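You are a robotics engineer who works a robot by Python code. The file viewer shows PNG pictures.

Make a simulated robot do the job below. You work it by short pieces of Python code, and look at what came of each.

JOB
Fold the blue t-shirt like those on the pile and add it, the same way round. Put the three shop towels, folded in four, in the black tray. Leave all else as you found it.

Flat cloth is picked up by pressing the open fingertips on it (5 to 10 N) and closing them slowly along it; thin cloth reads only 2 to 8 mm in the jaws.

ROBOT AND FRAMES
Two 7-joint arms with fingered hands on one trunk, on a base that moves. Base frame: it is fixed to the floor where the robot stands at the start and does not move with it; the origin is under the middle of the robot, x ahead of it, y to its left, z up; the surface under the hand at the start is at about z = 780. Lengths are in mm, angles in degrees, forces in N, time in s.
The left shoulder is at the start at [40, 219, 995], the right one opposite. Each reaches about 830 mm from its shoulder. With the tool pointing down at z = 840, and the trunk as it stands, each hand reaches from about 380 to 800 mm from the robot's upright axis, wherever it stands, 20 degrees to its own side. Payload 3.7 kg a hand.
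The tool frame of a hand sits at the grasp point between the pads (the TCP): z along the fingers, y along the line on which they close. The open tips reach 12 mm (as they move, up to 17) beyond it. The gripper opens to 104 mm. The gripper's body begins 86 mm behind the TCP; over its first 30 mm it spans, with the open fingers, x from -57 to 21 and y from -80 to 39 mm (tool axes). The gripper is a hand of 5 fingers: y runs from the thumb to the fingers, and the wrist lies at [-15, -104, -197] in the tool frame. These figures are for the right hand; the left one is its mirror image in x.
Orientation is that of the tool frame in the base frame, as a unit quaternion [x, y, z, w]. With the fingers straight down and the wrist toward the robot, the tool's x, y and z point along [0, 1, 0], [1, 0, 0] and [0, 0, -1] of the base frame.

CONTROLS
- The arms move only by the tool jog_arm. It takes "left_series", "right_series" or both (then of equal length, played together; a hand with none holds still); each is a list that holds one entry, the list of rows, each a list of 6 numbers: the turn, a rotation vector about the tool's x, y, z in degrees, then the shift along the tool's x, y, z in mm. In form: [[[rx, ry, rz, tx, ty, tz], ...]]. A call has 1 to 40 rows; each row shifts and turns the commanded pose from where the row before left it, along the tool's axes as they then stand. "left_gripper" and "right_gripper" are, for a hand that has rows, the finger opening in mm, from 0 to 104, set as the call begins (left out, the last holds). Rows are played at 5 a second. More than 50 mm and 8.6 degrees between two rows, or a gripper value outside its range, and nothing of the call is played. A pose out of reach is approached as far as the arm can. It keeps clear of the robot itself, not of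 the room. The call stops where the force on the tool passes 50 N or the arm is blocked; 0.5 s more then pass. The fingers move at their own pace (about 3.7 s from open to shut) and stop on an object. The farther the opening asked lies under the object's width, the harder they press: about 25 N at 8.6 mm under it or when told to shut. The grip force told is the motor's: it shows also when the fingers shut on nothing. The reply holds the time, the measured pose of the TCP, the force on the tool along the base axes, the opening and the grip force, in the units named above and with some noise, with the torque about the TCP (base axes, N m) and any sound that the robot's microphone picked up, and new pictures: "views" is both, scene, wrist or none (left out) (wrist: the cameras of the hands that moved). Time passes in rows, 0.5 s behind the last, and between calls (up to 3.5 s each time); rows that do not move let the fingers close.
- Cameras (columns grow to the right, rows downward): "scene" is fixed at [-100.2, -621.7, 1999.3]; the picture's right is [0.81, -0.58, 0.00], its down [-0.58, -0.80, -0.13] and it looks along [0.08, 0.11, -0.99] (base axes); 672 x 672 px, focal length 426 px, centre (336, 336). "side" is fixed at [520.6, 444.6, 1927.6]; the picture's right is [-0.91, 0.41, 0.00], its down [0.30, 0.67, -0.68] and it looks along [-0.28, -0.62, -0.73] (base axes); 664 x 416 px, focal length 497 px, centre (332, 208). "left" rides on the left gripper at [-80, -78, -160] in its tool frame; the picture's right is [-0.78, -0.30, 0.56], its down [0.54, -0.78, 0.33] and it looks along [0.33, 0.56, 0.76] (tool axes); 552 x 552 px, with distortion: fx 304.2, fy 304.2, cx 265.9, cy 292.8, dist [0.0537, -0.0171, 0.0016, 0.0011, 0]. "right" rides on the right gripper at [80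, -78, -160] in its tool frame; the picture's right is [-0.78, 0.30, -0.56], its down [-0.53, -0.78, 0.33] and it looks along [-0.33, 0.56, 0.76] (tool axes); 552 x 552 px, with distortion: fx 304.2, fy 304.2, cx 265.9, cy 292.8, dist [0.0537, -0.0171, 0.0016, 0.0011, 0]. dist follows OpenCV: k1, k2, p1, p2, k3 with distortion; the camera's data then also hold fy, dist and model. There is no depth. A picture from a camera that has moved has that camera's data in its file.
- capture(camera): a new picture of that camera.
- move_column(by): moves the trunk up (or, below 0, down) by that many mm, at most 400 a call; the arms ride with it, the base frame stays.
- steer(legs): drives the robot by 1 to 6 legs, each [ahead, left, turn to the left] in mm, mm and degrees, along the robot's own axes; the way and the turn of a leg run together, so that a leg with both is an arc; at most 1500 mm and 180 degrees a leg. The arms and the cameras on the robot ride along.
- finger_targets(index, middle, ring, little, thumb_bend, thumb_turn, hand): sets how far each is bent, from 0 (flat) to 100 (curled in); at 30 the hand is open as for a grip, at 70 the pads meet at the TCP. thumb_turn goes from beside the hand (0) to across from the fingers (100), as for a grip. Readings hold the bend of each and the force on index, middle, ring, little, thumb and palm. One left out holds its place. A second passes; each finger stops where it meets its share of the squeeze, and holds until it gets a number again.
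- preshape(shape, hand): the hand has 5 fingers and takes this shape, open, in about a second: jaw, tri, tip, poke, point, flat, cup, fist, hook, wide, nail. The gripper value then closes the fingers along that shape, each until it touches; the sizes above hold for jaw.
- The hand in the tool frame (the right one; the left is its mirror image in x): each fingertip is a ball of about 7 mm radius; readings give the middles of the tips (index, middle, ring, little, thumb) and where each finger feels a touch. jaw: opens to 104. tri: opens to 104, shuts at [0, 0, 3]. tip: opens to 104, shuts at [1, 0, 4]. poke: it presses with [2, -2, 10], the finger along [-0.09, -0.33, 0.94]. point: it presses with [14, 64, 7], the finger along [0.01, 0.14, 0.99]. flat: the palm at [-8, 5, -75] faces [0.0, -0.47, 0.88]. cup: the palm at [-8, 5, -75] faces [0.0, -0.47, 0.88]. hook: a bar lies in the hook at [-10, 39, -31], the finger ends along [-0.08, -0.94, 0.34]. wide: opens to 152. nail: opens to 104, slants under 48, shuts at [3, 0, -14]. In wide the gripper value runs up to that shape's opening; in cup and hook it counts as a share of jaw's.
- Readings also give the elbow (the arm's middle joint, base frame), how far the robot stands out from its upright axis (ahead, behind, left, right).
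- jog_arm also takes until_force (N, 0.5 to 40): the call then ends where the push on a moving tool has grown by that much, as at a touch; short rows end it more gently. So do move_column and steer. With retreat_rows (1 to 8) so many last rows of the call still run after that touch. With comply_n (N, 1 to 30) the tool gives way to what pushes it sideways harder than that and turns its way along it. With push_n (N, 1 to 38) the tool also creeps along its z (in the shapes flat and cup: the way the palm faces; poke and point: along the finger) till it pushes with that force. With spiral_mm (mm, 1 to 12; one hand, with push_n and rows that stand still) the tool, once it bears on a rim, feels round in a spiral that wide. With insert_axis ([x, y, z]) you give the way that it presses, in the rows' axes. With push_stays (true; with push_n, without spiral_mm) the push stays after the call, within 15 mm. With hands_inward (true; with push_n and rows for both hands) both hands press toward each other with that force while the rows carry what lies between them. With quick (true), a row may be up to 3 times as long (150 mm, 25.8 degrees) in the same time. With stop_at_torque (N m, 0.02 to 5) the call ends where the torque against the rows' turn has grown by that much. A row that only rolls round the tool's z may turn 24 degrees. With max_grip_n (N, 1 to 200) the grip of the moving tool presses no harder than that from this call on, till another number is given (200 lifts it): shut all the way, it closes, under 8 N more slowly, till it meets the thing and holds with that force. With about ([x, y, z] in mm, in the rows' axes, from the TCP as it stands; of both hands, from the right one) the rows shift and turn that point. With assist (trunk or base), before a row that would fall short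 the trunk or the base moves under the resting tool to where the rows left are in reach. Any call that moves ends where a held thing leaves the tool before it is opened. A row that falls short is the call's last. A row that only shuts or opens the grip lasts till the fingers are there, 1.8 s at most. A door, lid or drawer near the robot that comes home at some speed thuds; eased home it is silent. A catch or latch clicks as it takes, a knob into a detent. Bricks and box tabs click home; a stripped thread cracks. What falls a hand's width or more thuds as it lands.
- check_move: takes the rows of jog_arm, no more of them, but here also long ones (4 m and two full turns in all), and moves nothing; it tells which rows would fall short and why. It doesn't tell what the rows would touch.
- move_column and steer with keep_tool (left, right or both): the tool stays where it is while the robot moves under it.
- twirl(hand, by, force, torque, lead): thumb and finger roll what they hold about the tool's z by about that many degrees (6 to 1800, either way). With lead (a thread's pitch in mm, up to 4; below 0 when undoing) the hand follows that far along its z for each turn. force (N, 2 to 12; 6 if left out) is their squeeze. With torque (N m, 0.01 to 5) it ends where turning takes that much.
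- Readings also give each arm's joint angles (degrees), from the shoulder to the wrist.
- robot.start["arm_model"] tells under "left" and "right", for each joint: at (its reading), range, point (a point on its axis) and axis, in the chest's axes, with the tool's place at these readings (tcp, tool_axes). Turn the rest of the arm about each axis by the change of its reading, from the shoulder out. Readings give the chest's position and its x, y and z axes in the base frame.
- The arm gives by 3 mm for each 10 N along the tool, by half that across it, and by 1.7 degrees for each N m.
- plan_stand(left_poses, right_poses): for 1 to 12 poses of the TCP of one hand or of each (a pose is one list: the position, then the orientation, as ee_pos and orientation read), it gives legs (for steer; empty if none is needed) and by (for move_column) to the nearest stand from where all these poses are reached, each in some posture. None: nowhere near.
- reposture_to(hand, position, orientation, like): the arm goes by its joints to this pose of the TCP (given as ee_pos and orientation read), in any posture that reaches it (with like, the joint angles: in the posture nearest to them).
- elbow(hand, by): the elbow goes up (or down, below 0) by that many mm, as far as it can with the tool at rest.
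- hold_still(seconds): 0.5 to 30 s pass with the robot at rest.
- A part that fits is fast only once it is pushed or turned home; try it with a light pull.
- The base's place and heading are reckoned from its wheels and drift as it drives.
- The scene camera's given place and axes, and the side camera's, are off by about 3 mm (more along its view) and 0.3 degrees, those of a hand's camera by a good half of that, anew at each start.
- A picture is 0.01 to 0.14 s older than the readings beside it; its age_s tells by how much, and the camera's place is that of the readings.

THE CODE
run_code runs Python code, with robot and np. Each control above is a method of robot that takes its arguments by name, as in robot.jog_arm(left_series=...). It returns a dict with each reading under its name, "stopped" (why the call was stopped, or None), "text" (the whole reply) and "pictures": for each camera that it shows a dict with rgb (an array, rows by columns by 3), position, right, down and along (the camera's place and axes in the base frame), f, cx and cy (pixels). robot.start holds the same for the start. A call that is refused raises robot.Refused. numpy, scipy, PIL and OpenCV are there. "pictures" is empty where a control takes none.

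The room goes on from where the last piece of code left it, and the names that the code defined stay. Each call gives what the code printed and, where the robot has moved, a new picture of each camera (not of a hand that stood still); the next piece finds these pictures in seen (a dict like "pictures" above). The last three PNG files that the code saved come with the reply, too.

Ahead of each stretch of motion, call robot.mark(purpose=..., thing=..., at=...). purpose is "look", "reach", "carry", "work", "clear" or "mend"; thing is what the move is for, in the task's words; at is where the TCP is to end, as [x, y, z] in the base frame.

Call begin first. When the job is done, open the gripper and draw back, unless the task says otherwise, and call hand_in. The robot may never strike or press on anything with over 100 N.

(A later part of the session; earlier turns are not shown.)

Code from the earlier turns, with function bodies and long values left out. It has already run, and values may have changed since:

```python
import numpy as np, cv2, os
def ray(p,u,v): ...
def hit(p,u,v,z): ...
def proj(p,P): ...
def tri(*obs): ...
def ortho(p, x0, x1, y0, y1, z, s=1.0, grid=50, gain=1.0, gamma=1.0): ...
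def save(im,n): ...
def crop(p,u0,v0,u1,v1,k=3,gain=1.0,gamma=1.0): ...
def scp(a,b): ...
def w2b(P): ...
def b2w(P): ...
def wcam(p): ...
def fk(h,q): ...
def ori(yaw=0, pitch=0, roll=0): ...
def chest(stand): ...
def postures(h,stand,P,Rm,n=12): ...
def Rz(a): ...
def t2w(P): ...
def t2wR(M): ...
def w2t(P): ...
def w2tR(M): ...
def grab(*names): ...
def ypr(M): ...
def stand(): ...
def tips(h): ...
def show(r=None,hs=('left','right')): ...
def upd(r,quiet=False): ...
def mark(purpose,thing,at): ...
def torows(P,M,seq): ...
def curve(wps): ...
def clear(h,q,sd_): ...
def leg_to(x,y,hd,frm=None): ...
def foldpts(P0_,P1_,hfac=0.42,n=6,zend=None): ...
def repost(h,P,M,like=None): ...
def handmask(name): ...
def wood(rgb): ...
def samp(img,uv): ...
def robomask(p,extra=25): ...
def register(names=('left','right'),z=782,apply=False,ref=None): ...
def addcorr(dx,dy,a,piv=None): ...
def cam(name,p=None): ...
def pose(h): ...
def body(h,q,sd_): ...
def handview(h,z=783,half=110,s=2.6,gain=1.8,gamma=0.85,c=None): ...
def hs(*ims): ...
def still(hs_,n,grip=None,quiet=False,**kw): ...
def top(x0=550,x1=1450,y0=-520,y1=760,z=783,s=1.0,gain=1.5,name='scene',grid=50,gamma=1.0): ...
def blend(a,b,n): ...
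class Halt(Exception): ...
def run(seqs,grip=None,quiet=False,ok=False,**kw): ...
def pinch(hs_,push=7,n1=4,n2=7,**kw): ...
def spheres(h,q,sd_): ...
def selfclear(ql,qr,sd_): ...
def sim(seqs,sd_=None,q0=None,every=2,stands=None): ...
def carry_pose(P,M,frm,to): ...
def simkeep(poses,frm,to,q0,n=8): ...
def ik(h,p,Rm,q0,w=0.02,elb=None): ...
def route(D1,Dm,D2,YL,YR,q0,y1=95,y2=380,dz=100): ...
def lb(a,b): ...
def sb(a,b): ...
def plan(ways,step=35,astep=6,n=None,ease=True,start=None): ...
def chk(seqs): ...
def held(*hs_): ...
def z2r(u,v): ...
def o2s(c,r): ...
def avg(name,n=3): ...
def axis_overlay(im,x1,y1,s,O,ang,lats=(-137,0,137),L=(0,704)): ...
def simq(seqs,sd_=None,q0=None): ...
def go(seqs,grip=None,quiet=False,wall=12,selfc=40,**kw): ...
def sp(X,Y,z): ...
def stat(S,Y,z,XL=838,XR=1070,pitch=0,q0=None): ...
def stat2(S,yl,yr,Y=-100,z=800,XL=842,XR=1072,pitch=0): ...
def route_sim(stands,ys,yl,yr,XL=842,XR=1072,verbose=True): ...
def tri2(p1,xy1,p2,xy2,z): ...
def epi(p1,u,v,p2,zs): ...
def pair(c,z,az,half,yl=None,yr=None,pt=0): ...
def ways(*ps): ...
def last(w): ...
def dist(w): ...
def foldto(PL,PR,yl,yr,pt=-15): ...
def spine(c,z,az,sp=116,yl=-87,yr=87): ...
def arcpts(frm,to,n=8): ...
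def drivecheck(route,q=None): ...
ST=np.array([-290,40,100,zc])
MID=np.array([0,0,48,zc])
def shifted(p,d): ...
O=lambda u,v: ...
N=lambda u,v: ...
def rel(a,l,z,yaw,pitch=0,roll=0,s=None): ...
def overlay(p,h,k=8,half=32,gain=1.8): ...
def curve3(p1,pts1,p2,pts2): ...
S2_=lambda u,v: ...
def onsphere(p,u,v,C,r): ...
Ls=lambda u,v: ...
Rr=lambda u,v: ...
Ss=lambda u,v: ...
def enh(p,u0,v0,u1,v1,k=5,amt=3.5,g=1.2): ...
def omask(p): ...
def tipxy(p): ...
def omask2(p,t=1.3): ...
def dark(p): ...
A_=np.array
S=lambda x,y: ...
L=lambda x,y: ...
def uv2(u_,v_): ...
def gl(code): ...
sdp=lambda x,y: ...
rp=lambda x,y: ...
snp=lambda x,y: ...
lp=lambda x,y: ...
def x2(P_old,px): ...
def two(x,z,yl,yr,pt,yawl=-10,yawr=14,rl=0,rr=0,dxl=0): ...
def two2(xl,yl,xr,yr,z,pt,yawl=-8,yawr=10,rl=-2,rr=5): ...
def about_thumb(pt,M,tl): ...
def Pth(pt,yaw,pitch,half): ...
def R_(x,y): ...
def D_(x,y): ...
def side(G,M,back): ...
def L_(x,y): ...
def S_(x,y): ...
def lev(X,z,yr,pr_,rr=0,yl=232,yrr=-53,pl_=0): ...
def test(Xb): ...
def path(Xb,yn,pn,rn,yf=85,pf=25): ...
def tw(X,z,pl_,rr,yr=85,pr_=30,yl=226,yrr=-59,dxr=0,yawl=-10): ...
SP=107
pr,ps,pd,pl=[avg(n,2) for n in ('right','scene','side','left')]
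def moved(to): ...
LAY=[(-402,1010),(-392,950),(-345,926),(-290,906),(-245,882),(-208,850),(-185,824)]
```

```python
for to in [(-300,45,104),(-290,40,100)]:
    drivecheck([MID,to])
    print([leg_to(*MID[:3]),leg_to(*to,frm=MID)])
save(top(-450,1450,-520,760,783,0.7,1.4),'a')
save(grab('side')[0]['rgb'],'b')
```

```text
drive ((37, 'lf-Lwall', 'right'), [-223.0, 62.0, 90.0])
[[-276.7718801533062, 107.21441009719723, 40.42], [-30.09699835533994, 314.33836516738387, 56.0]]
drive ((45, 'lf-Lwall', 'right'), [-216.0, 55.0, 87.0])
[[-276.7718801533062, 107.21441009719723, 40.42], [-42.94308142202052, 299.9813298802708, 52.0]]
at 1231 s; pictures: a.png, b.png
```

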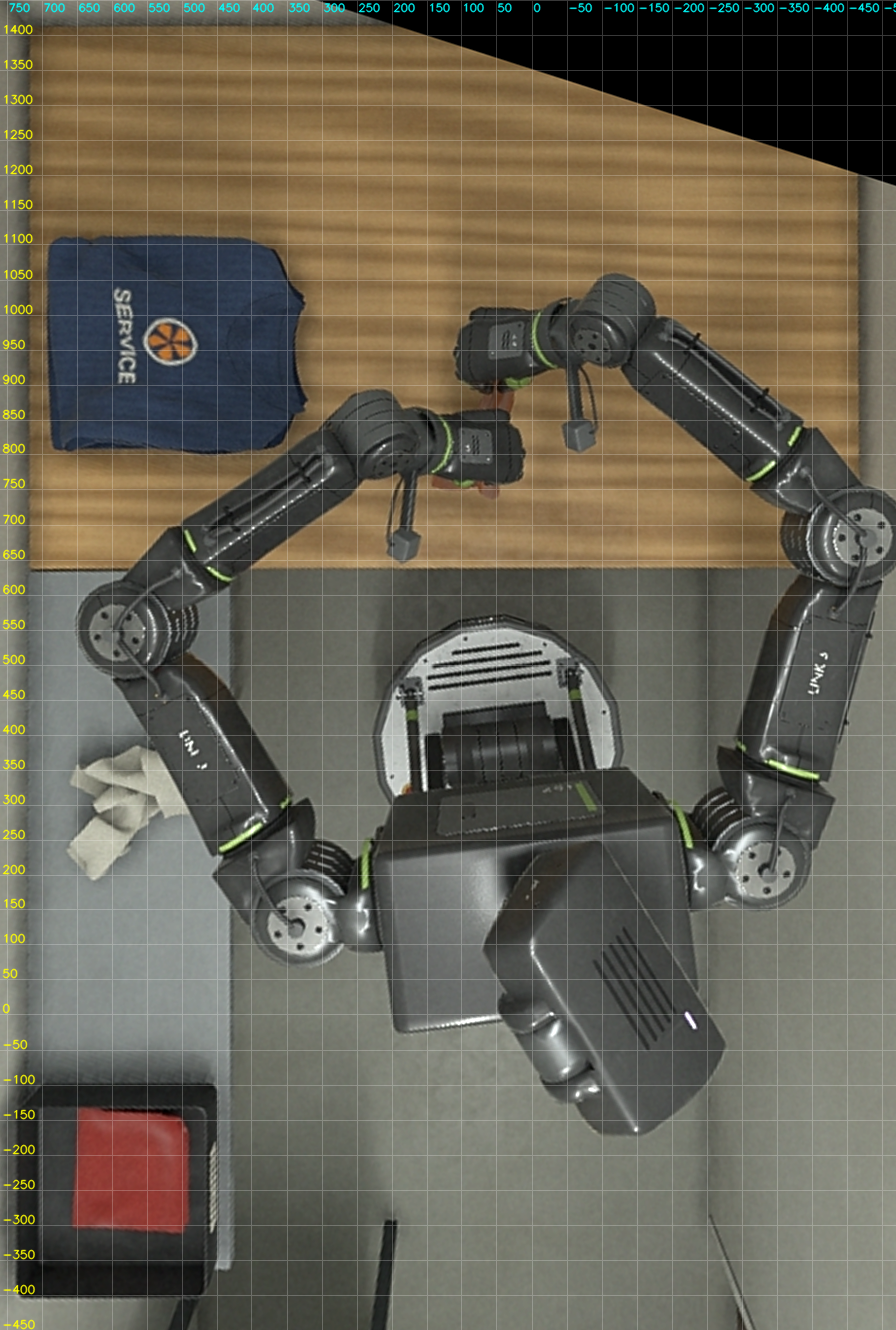

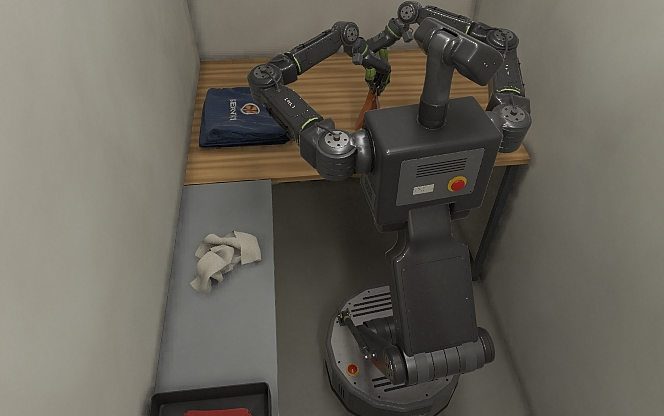

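```python
to=(-290,40,100)
mv=moved(to); print({h:mv[h][0].round() for h in mv})
mark('carry','orange shop towel',mv['left'][0])
upd(robot.steer(legs=[leg_to(*MID[:3]),leg_to(*to,frm=MID)]))
pl=grab('left')[0]; pr=grab('right')[0]; ps=grab('scene')[0]
save(np.hstack([pl['rgb'],pr['rgb']]),'a')
save(np.hstack([ortho(p,-500,-50,380,760,838,1.2,50,1.6) for p in (ps,pl,pr)]),'b')
```

```text
{'left': array([-352.,  491., 1026.]), 'right': array([-354.,  597., 1026.])}
t 1235.8 stand [-293.8   35.8  100.8 1154. ] out [630.0, 350.0, 410.0, 400.0] 
left [-363.2  491.6 1025.5] ypr [ 6.   0.  -0.1] F [0.4 1.9 0.2] w 0.0 g 25.4 ff [0.1, 0.0, 0.0, 0.0, 0.0, 0.1] elb [-689.  302. 1180.] q [94, 26, -83, 90, 113, -67, -33]
right [-369.1  592.  1025.8] ypr [1.797e+02 1.000e-01 2.000e-01] F [ 0.  -2.4 -1.2] w 0.0 g 25.0 ff [0.0, 0.0, 0.0, 0.0, 0.0, 0.0] elb [ -32.  428. 1200.] q [99, 24, -92, 70, 118, -64, -37]
at 1237 s; pictures: scene, right, left, side, a.png, b.png
```

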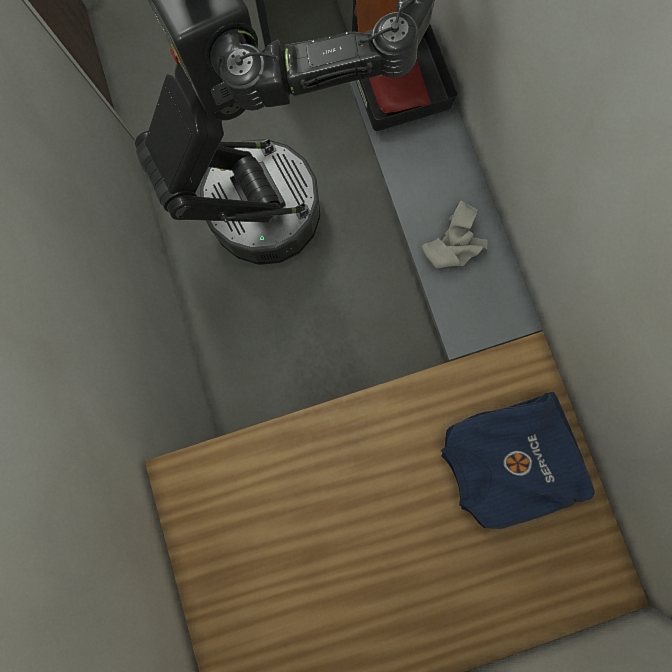

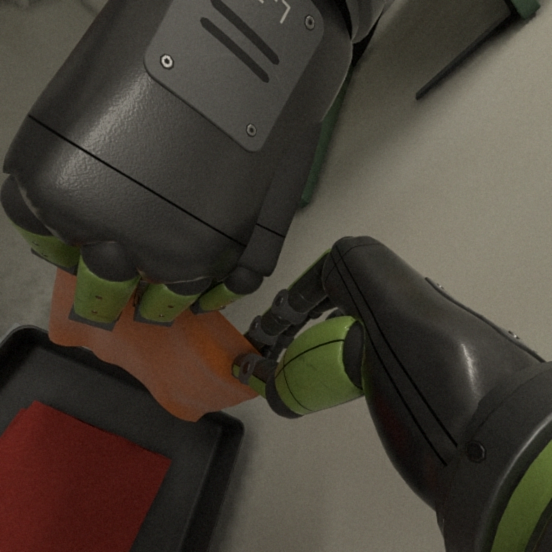

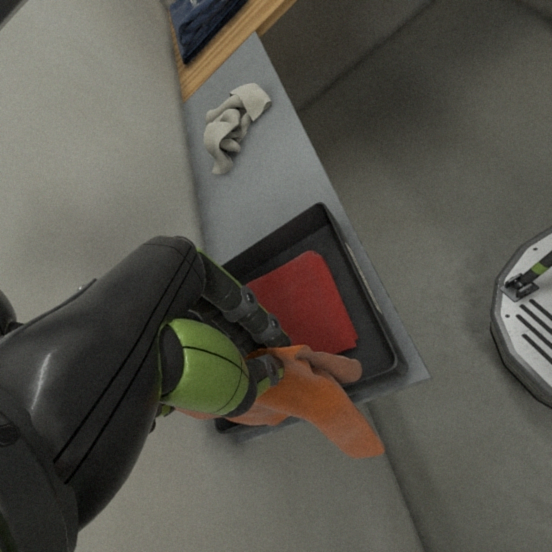

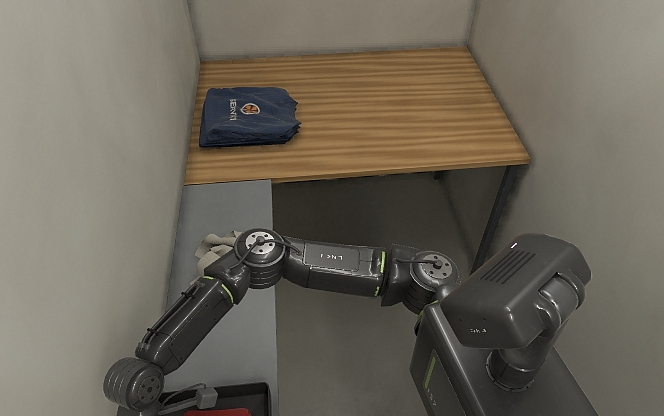

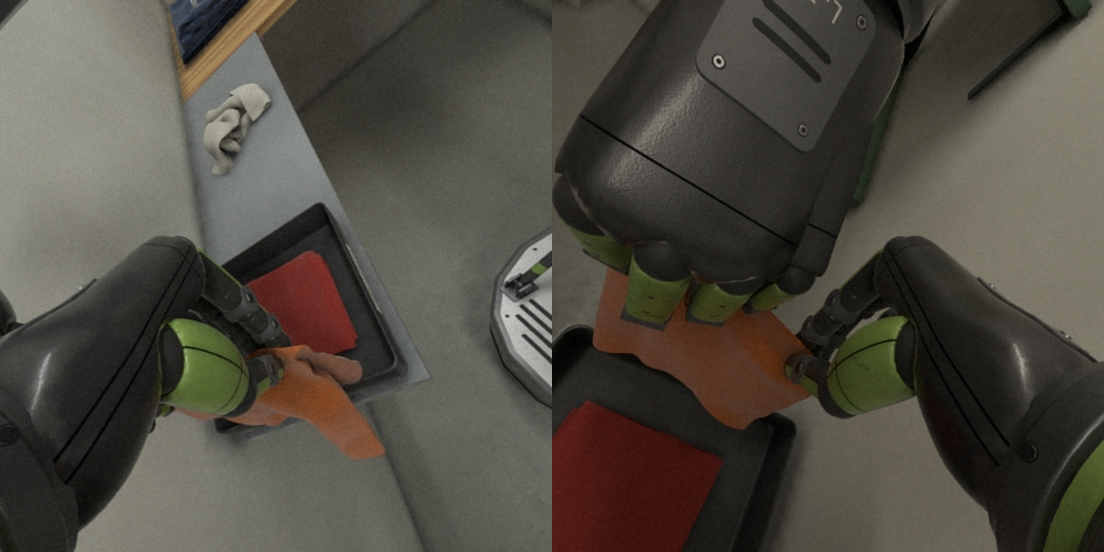

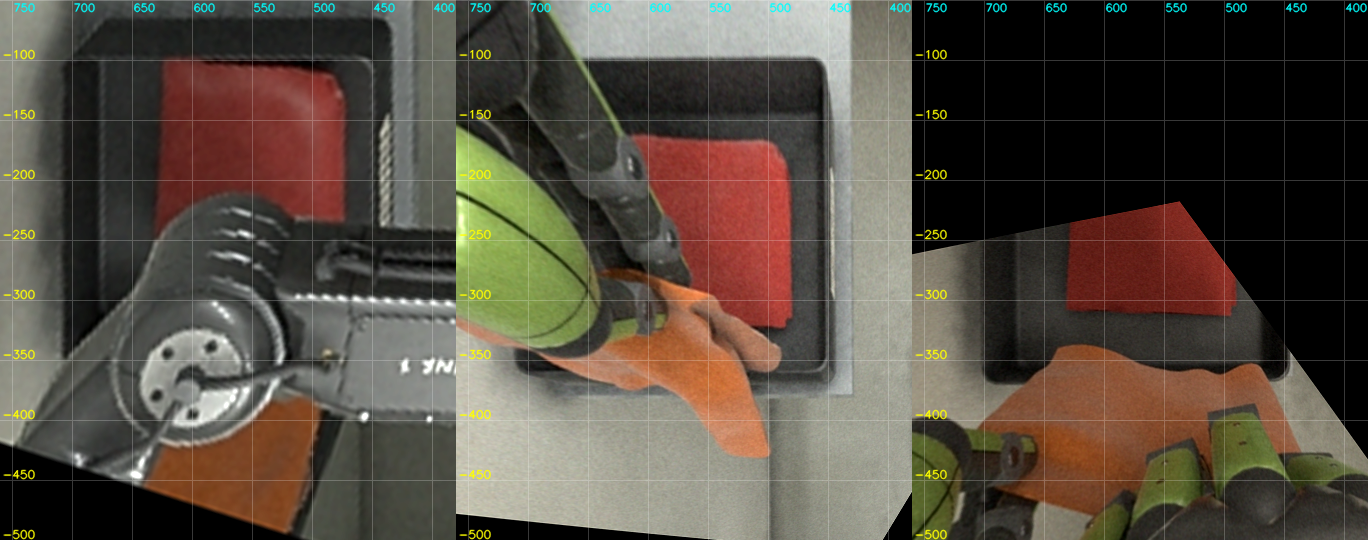

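```python
YC=563
W=ways(*[spine((X,YC),z,90,SP) for X,z in [(-400,1005),(-394,950),(-345,926),(-290,906),(-250,885)]])
sq=plan(W,step=16,astep=4)
print(len(sq['left']))
mark('carry','orange shop towel',W['left'][-1][0])
go(sq,selfc=12)
pl=grab('left')[0]; pr=grab('right')[0]
save(np.hstack([enh(pl,150,220,500,552,2),enh(pr,0,200,350,532,2)]) if 0 else np.hstack([pl['rgb'],pr['rgb']]),'a')
```

```text
20
sim left 20 rows (143, 'wr-Lwall', 4) ikerr 0.0 q [81, 5, -91, 73, 104, -55, -38] elb [-587.  340. 1105.]
sim right 20 rows (36, 'wr-Lwall', 4) ikerr 0.0 q [84, 38, -93, 71, 117, -57, -54] elb [  41.  404. 1126.]
   self (14, 'Lpalm-Rpalm', 0)
t 1242.0 stand [-293.9   35.8  100.8 1152.5] out [630.0, 350.0, 300.0, 470.0] 
left [-250.8  511.4  886.2] ypr [ 2.9 -0.   0.1] F [1.3 4.7 0.1] w 0.0 g 25.1 ff [0.0, 0.0, 0.0, 0.1, 0.0, 0.0] elb [-591.  341. 1105.] q [81, 7, -90, 75, 103, -55, -37]
right [-251.7  615.4  885.4] ypr [177.1  -0.2  -0. ] F [-0.7 -5.3 -0.8] w 0.0 g 24.5 ff [0.0, 0.0, 0.0, 0.0, 0.0, 0.1] elb [  46.  407. 1128.] q [85, 39, -94, 73, 117, -56, -52]
at 1242 s; pictures: scene, right, left, side, a.png
```

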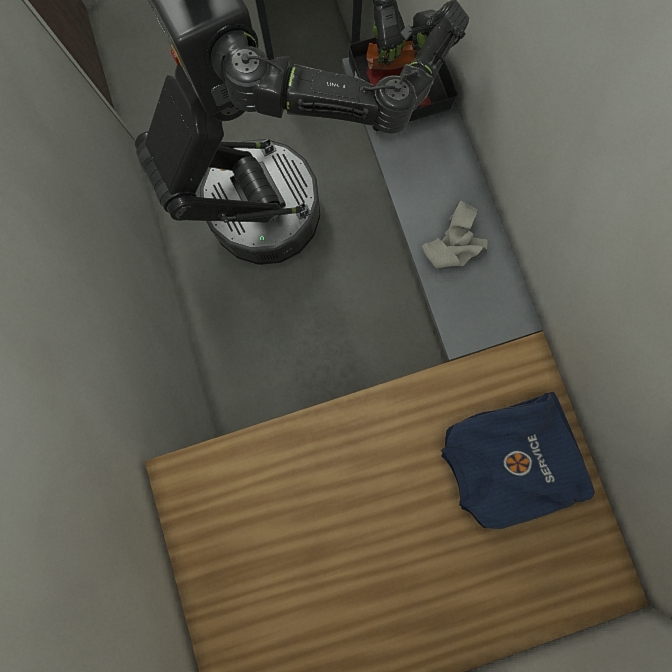

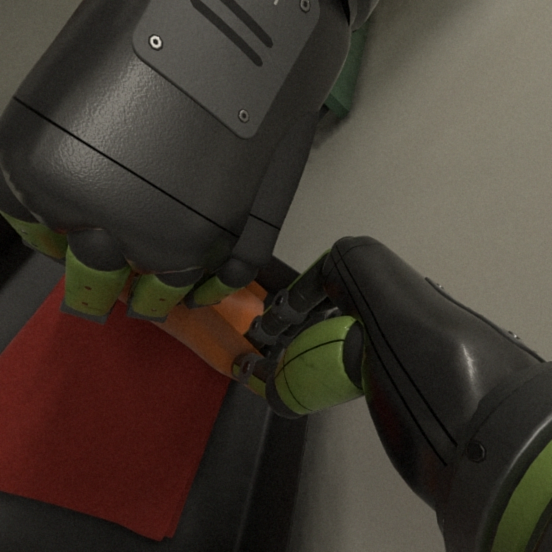

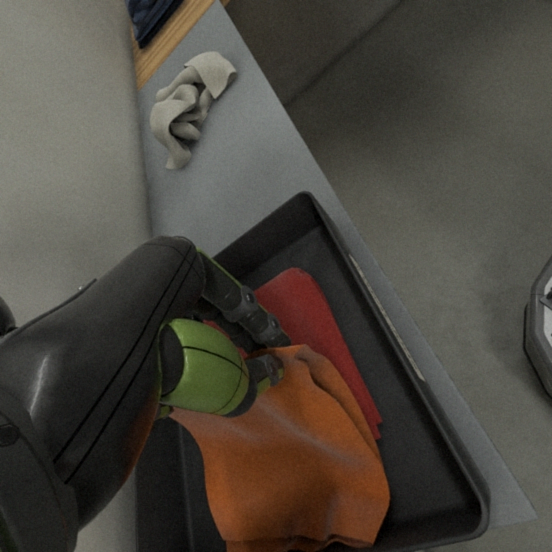

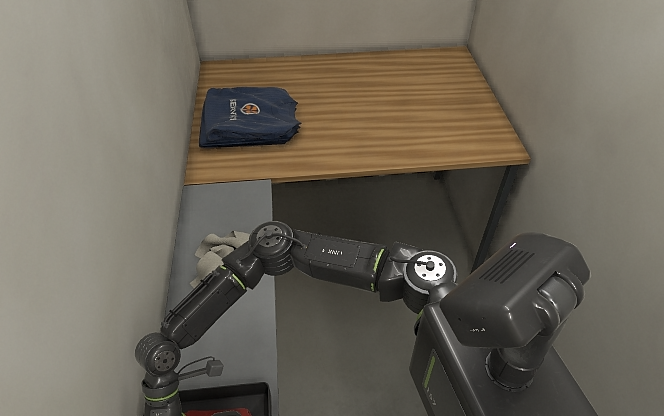

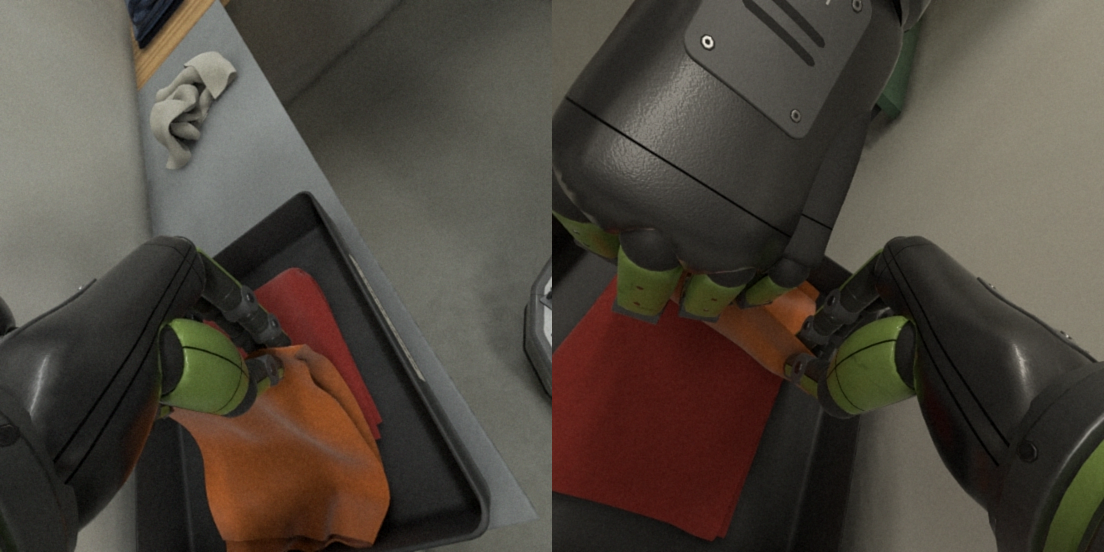

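```python
pl=avg('left',4)
save(enh(pl,150,320,450,552,3),'a')
save(ortho(pl,-420,-100,420,720,838,2.2,50,1.5),'b')
```

```text
at 1242 s; pictures: a.png, b.png
```

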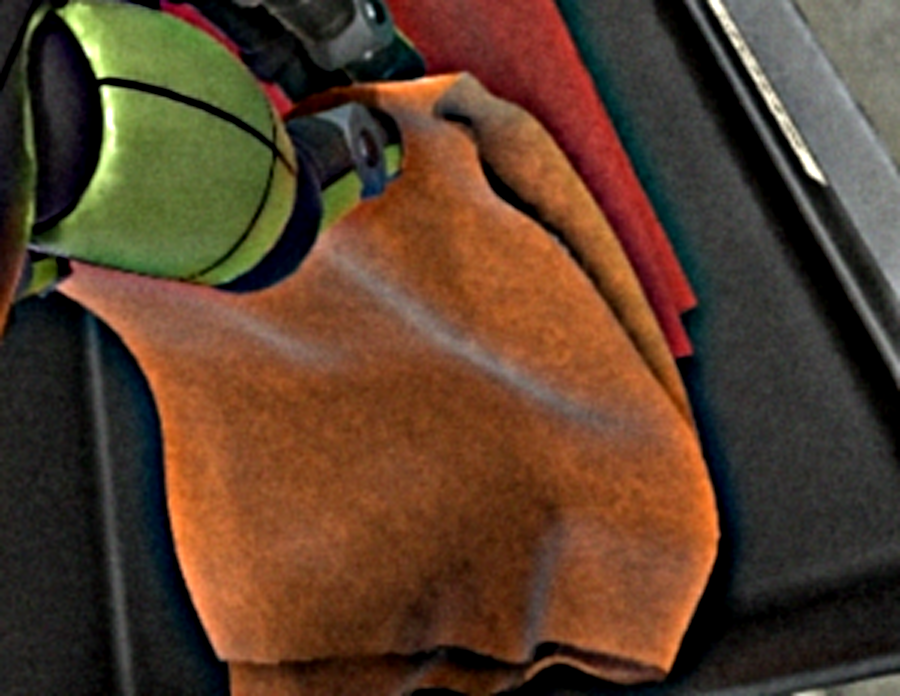

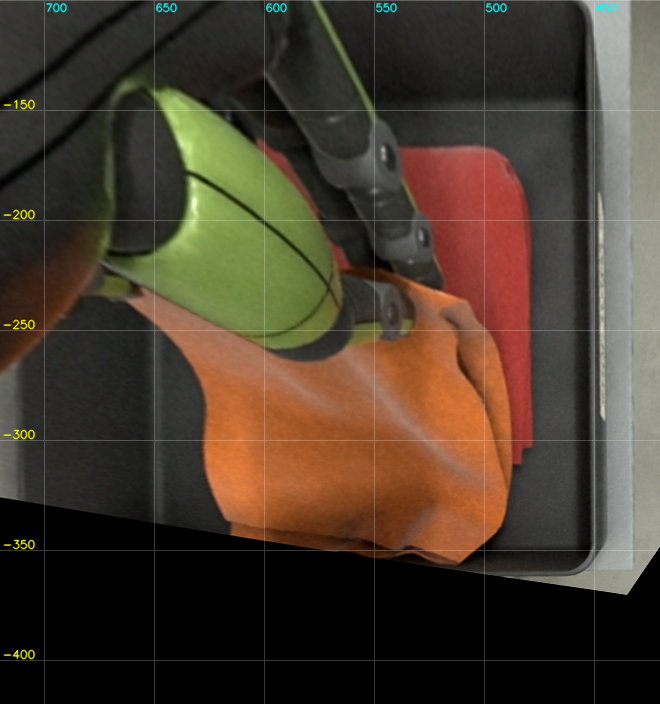

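```python
W=ways(*[spine((X,YC),z,90,SP-1) for X,z in [(-212,860),(-188,838),(-176,826)]])
sq=plan(W,step=11,astep=4)
print(len(sq['left']))
mark('carry','orange shop towel',W['left'][-1][0])
go(sq,selfc=12)
pl=avg('left',3); pr=avg('right',3)
save(enh(pl,120,300,450,552,3),'a')
save(np.hstack([ortho(p,-400,-80,420,720,808,2.0,50,1.5) for p in (pl,pr)]),'b')
```

```text
12
sim left 12 rows (100, 'palm-shelf', 11) ikerr 0.0 q [73, -8, -90, 57, 98, -53, -40] elb [-509.  338. 1064.]
sim right 12 rows (36, 'wr-Lwall', 4) ikerr 0.0 q [77, 45, -92, 68, 121, -56, -67] elb [  74.  383. 1098.]
   self (16, 'Lpalm-Rpalm', 0)
t 1244.8 stand [-293.9   35.8  100.8 1154.1] out [610.0, 350.0, 280.0, 500.0] 
left [-176.   510.2  825.3] ypr [ 2.9 -0.   0. ] F [1.8 5.7 0.4] w 0.0 g 24.5 ff [0.0, 0.1, 0.0, 0.1, 0.0, 0.1] elb [-515.  343. 1071.] q [75, -7, -93, 60, 100, -50, -39]
right [-176.2  615.2  824.5] ypr [176.8   0.3   0.3] F [-1.2 -6.7 -0.4] w 0.0 g 24.9 ff [0.1, 0.0, 0.0, 0.0, 0.0, 0.0] elb [  81.  383. 1096.] q [76, 46, -91, 70, 119, -56, -65]
at 1245 s; pictures: scene, right, left, side, a.png, b.png
```

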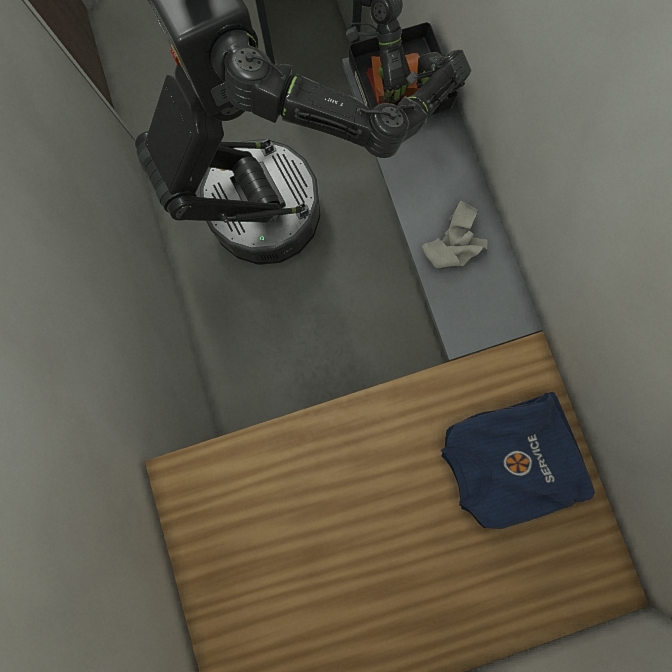

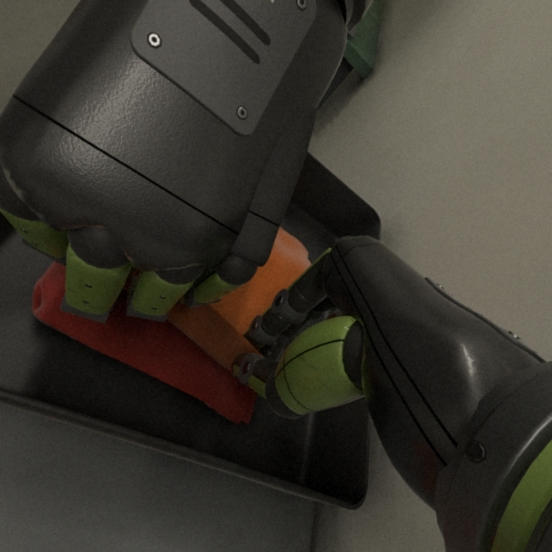

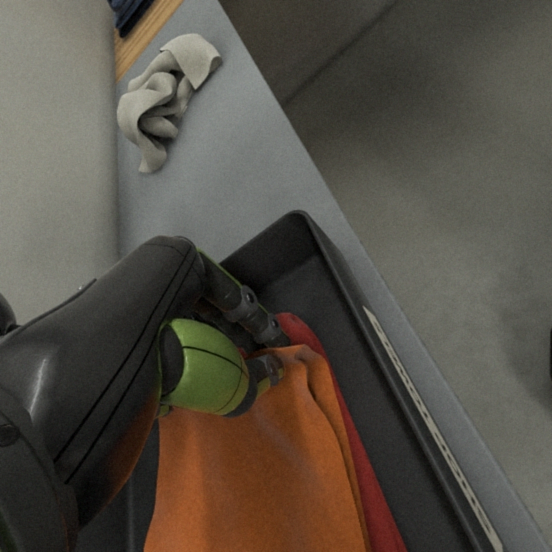

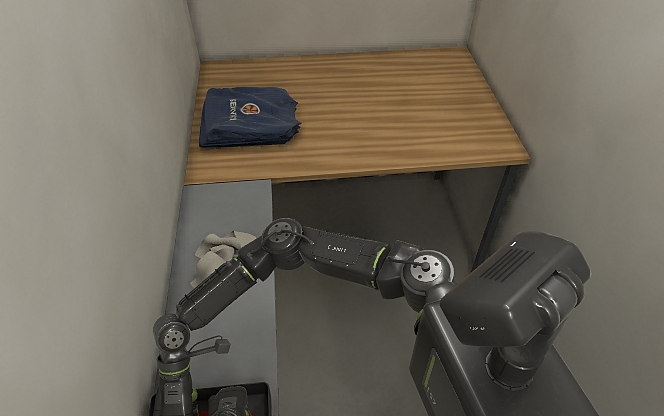

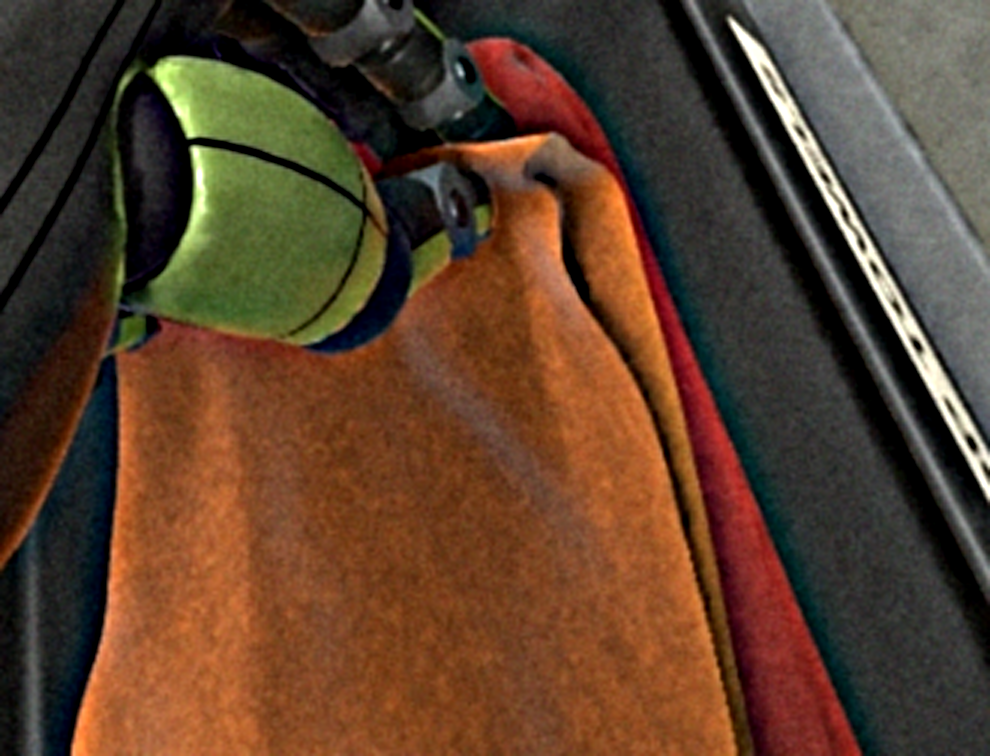

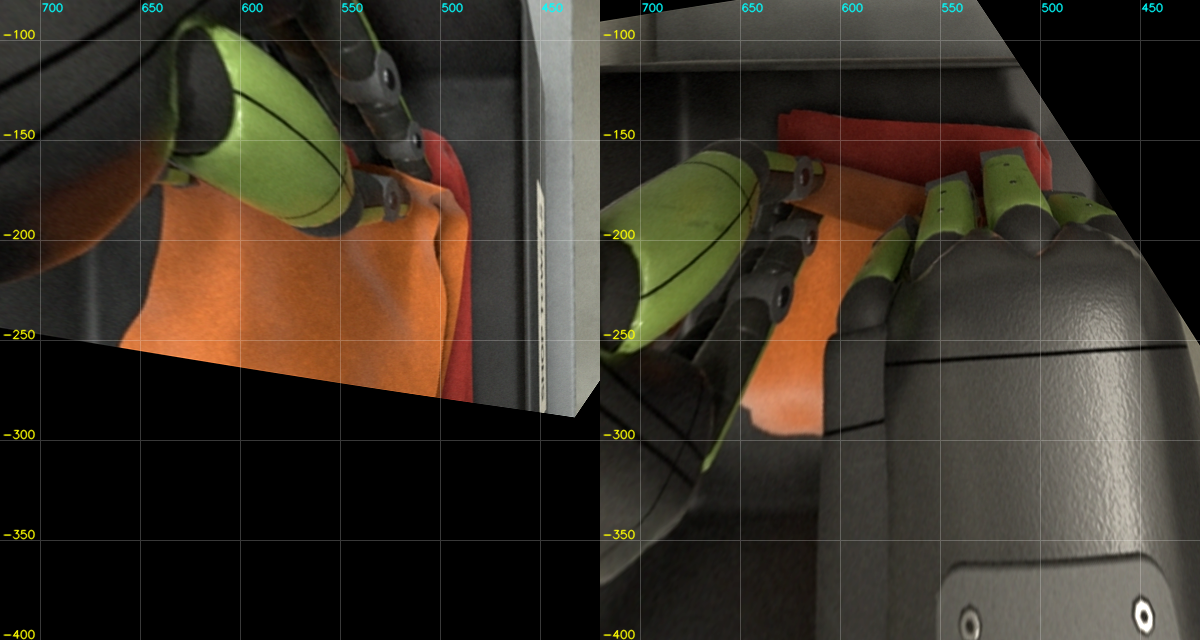

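```python
ps=avg('scene',6)
save(ortho(ps,-420,-80,420,740,802,2.6,50,1.6),'a')
save(enh(pr,200,190,400,400,4),'b')
```

```text
at 1245 s; pictures: a.png, b.png
```

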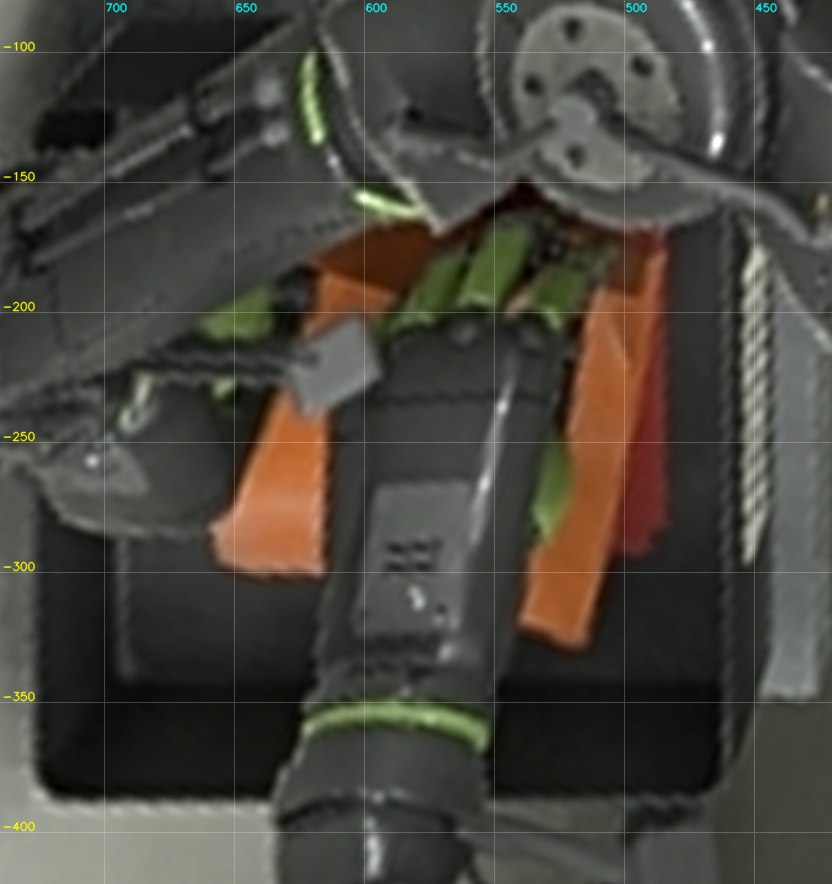

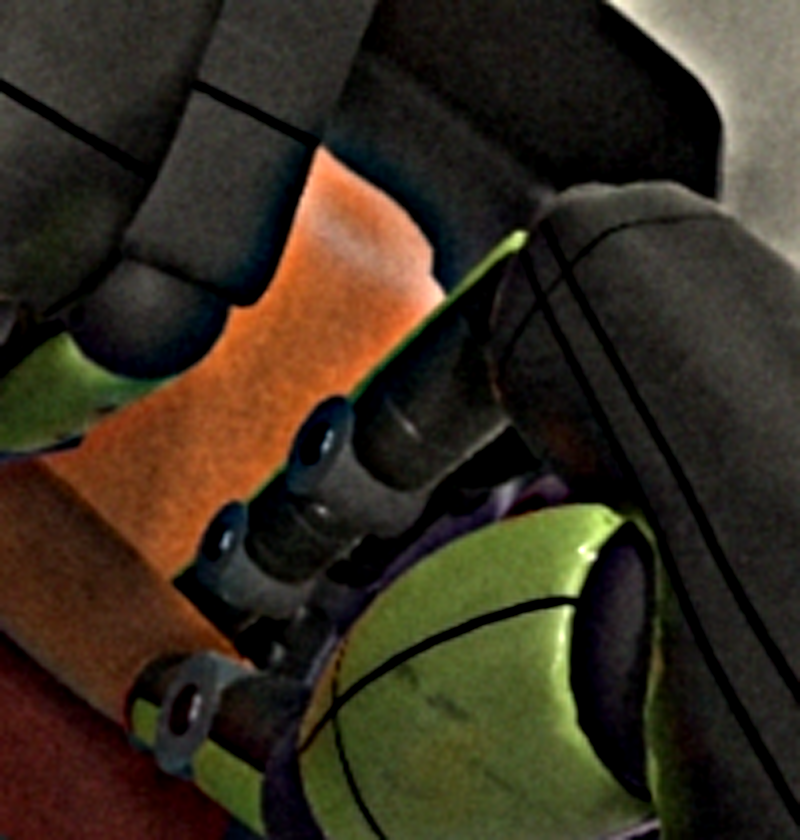

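```python
W=ways(spine((-169,566),817,84,105,yl=-84,yr=90))
for h in W: print(h,W[h][0][0].round(),np.round(ypr(W[h][0][1])))
sq=plan(W,step=4,astep=2)
print(len(sq['left']))
mark('carry','orange shop towel',W['left'][-1][0])
go(sq,selfc=10)
pl=avg('left',3); pr=avg('right',3); ps=avg('scene',6)
save(ortho(ps,-420,-80,420,740,802,2.6,50,1.6),'a')
save(np.hstack([ortho(p,-400,-80,420,720,808,2.0,50,1.5) for p in (pl,pr)]),'b')
```

```text
left [-174.  514.  817.] [-0. -0.  0.]
right [-164.  618.  817.] [174.  -0.   0.]
6
sim left 6 rows (91, 'palm-shelf', 5) ikerr 0.0 q [72, -11, -90, 52, 101, -54, -47] elb [-496.  336. 1060.]
sim right 6 rows (37, 'wr-Lwall', 0) ikerr 0.0 q [74, 46, -91, 68, 119, -55, -66] elb [  81.  377. 1093.]
   self (18, 'Lpalm-Rpalm', 0)
t 1246.6 stand [-293.9   35.8  100.8 1154.1] out [610.0, 350.0, 280.0, 500.0] 
left [-174.3  514.1  817.9] ypr [ 0.  -0.   0.2] F [2.7 6.8 2.5] w 0.0 g 24.7 ff [0.0, 0.0, 0.1, 0.1, 0.1, 0.1] elb [-504.  341. 1064.] q [73, -9, -92, 56, 101, -53, -46]
right [-164.1  617.9  817. ] ypr [ 1.741e+02  0.000e+00 -1.000e-01] F [-2.5 -8.1 -0.7] w 0.0 g 25.4 ff [0.1, 0.1, 0.0, 0.0, 0.0, 0.0] elb [  87.  378. 1094.] q [75, 47, -91, 71, 118, -54, -64]
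at 1247 s; pictures: scene, right, left, side, a.png, b.png
```

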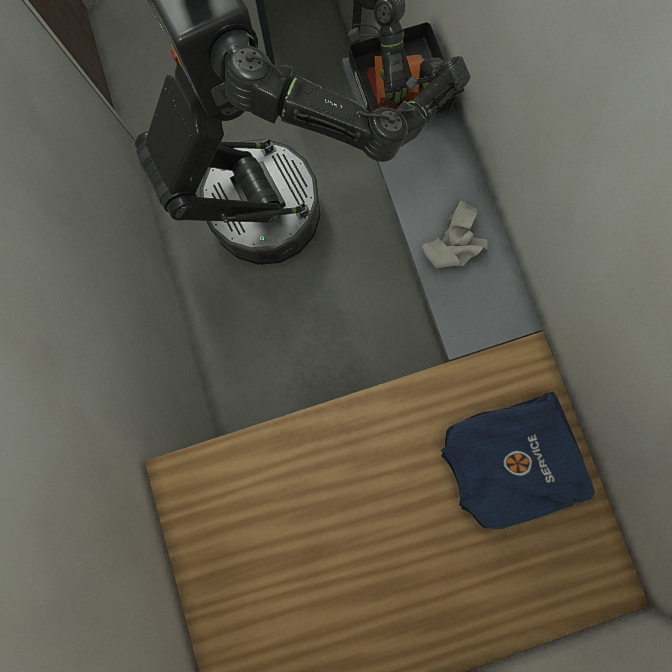

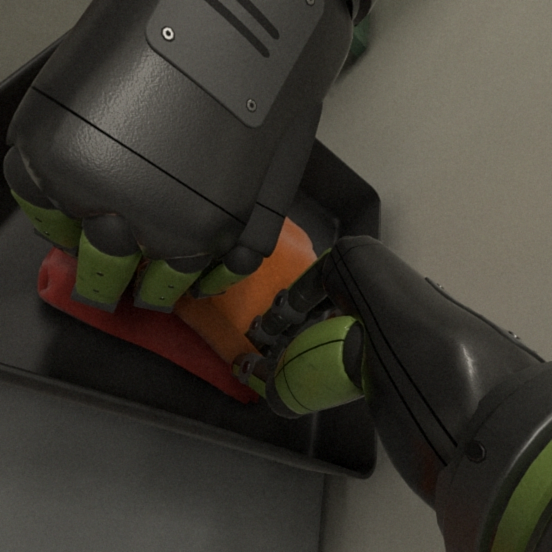

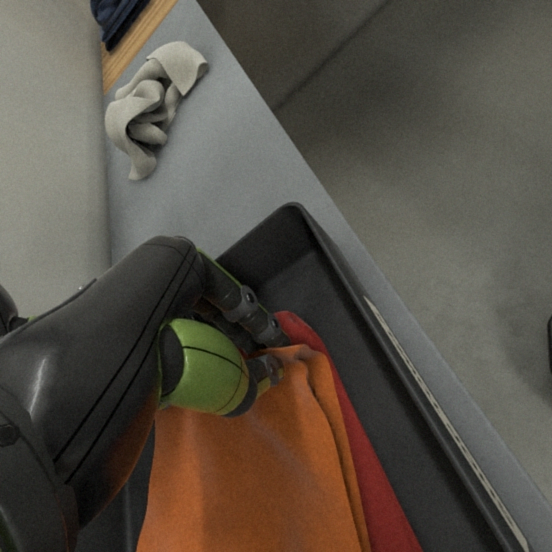

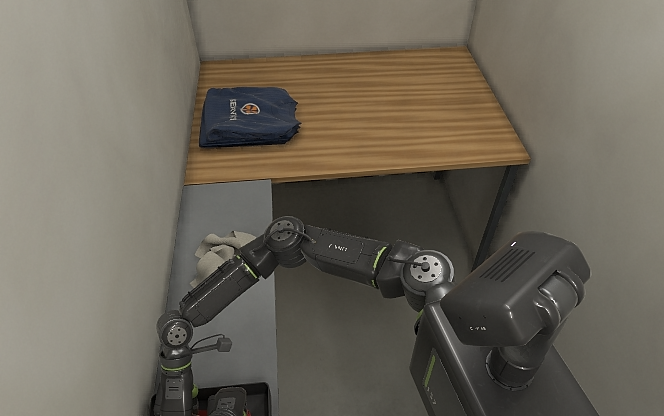

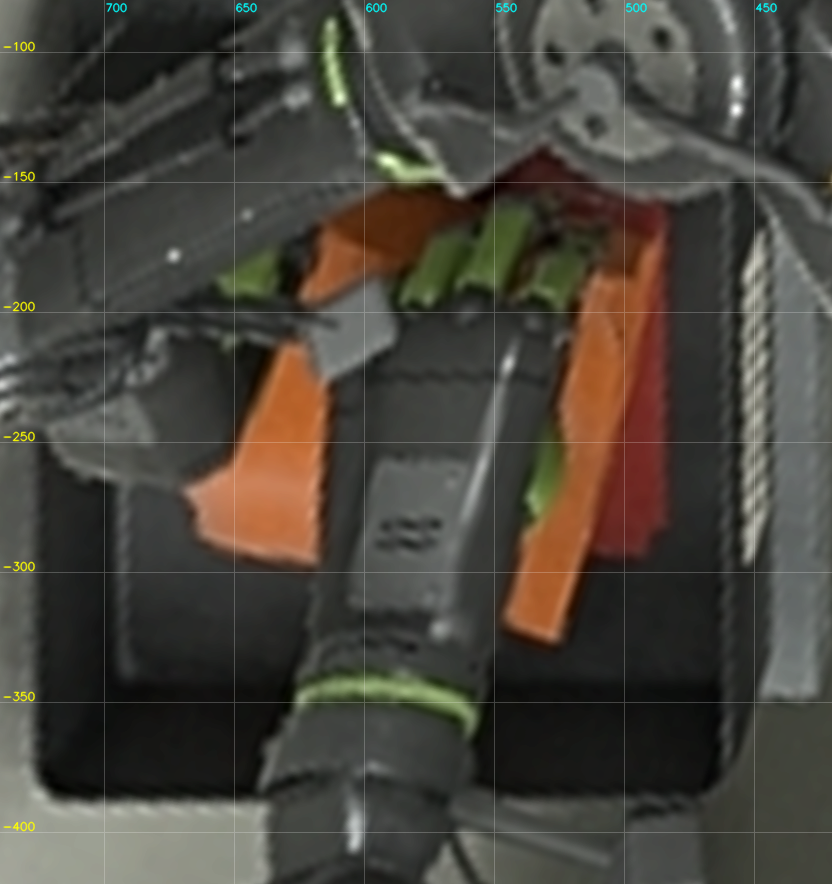

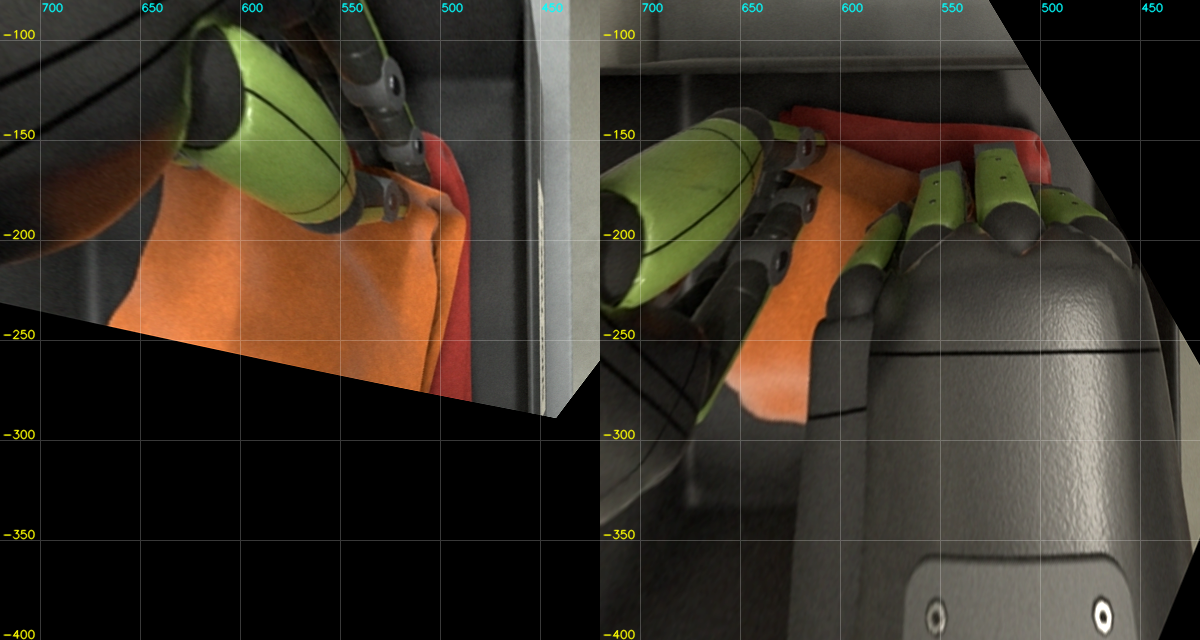

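```python
W=ways(spine((-166,562),818,93,102.5,yl=-88,yr=86))
for h in W: print(h,W[h][0][0].round(),np.round(ypr(W[h][0][1])))
sq=plan(W,step=4,astep=2)
print(len(sq['left']))
mark('carry','orange shop towel',W['left'][-1][0])
go(sq,selfc=10)
pl=avg('left',3); pr=avg('right',3); ps=avg('scene',6)
save(ortho(ps,-420,-80,420,740,802,2.6,50,1.6),'a')
save(np.hstack([ortho(p,-400,-80,420,720,808,2.0,50,1.5) for p in (pl,pr)]),'b')
```

```text
left [-163.  511.  818.] [ 5. -0.  0.]
right [-169.  613.  818.] [179.  -0.   0.]
5
sim left 5 rows (92, 'palm-shelf', 0) ikerr 0.0 q [72, -11, -91, 55, 96, -51, -38] elb [-496.  336. 1060.]
sim right 5 rows (36, 'wr-Lwall', 4) ikerr 0.0 q [74, 45, -90, 67, 120, -58, -70] elb [  75.  380. 1091.]
   self (14, 'Lpalm-Rpalm', 4)
t 1248.0 stand [-293.9   35.8  100.8 1154.3] out [610.0, 350.0, 280.0, 500.0] 
left [-163.9  509.8  817.6] ypr [5.1 0.1 0. ] F [0.5 4.2 1.6] w 0.0 g 24.5 ff [0.1, 0.0, 0.1, 0.0, 0.1, 0.0] elb [-505.  343. 1071.] q [75, -9, -95, 59, 99, -48, -36]
right [-167.4  614.4  818.6] ypr [ 1.792e+02 -2.000e-01  1.000e-01] F [-0.3 -4.4 -0.8] w 0.0 g 25.1 ff [0.1, 0.0, 0.0, 0.0, 0.1, 0.0] elb [  80.  382. 1092.] q [75, 46, -90, 69, 119, -58, -69]
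at 1248 s; pictures: scene, right, left, side, a.png, b.png
```

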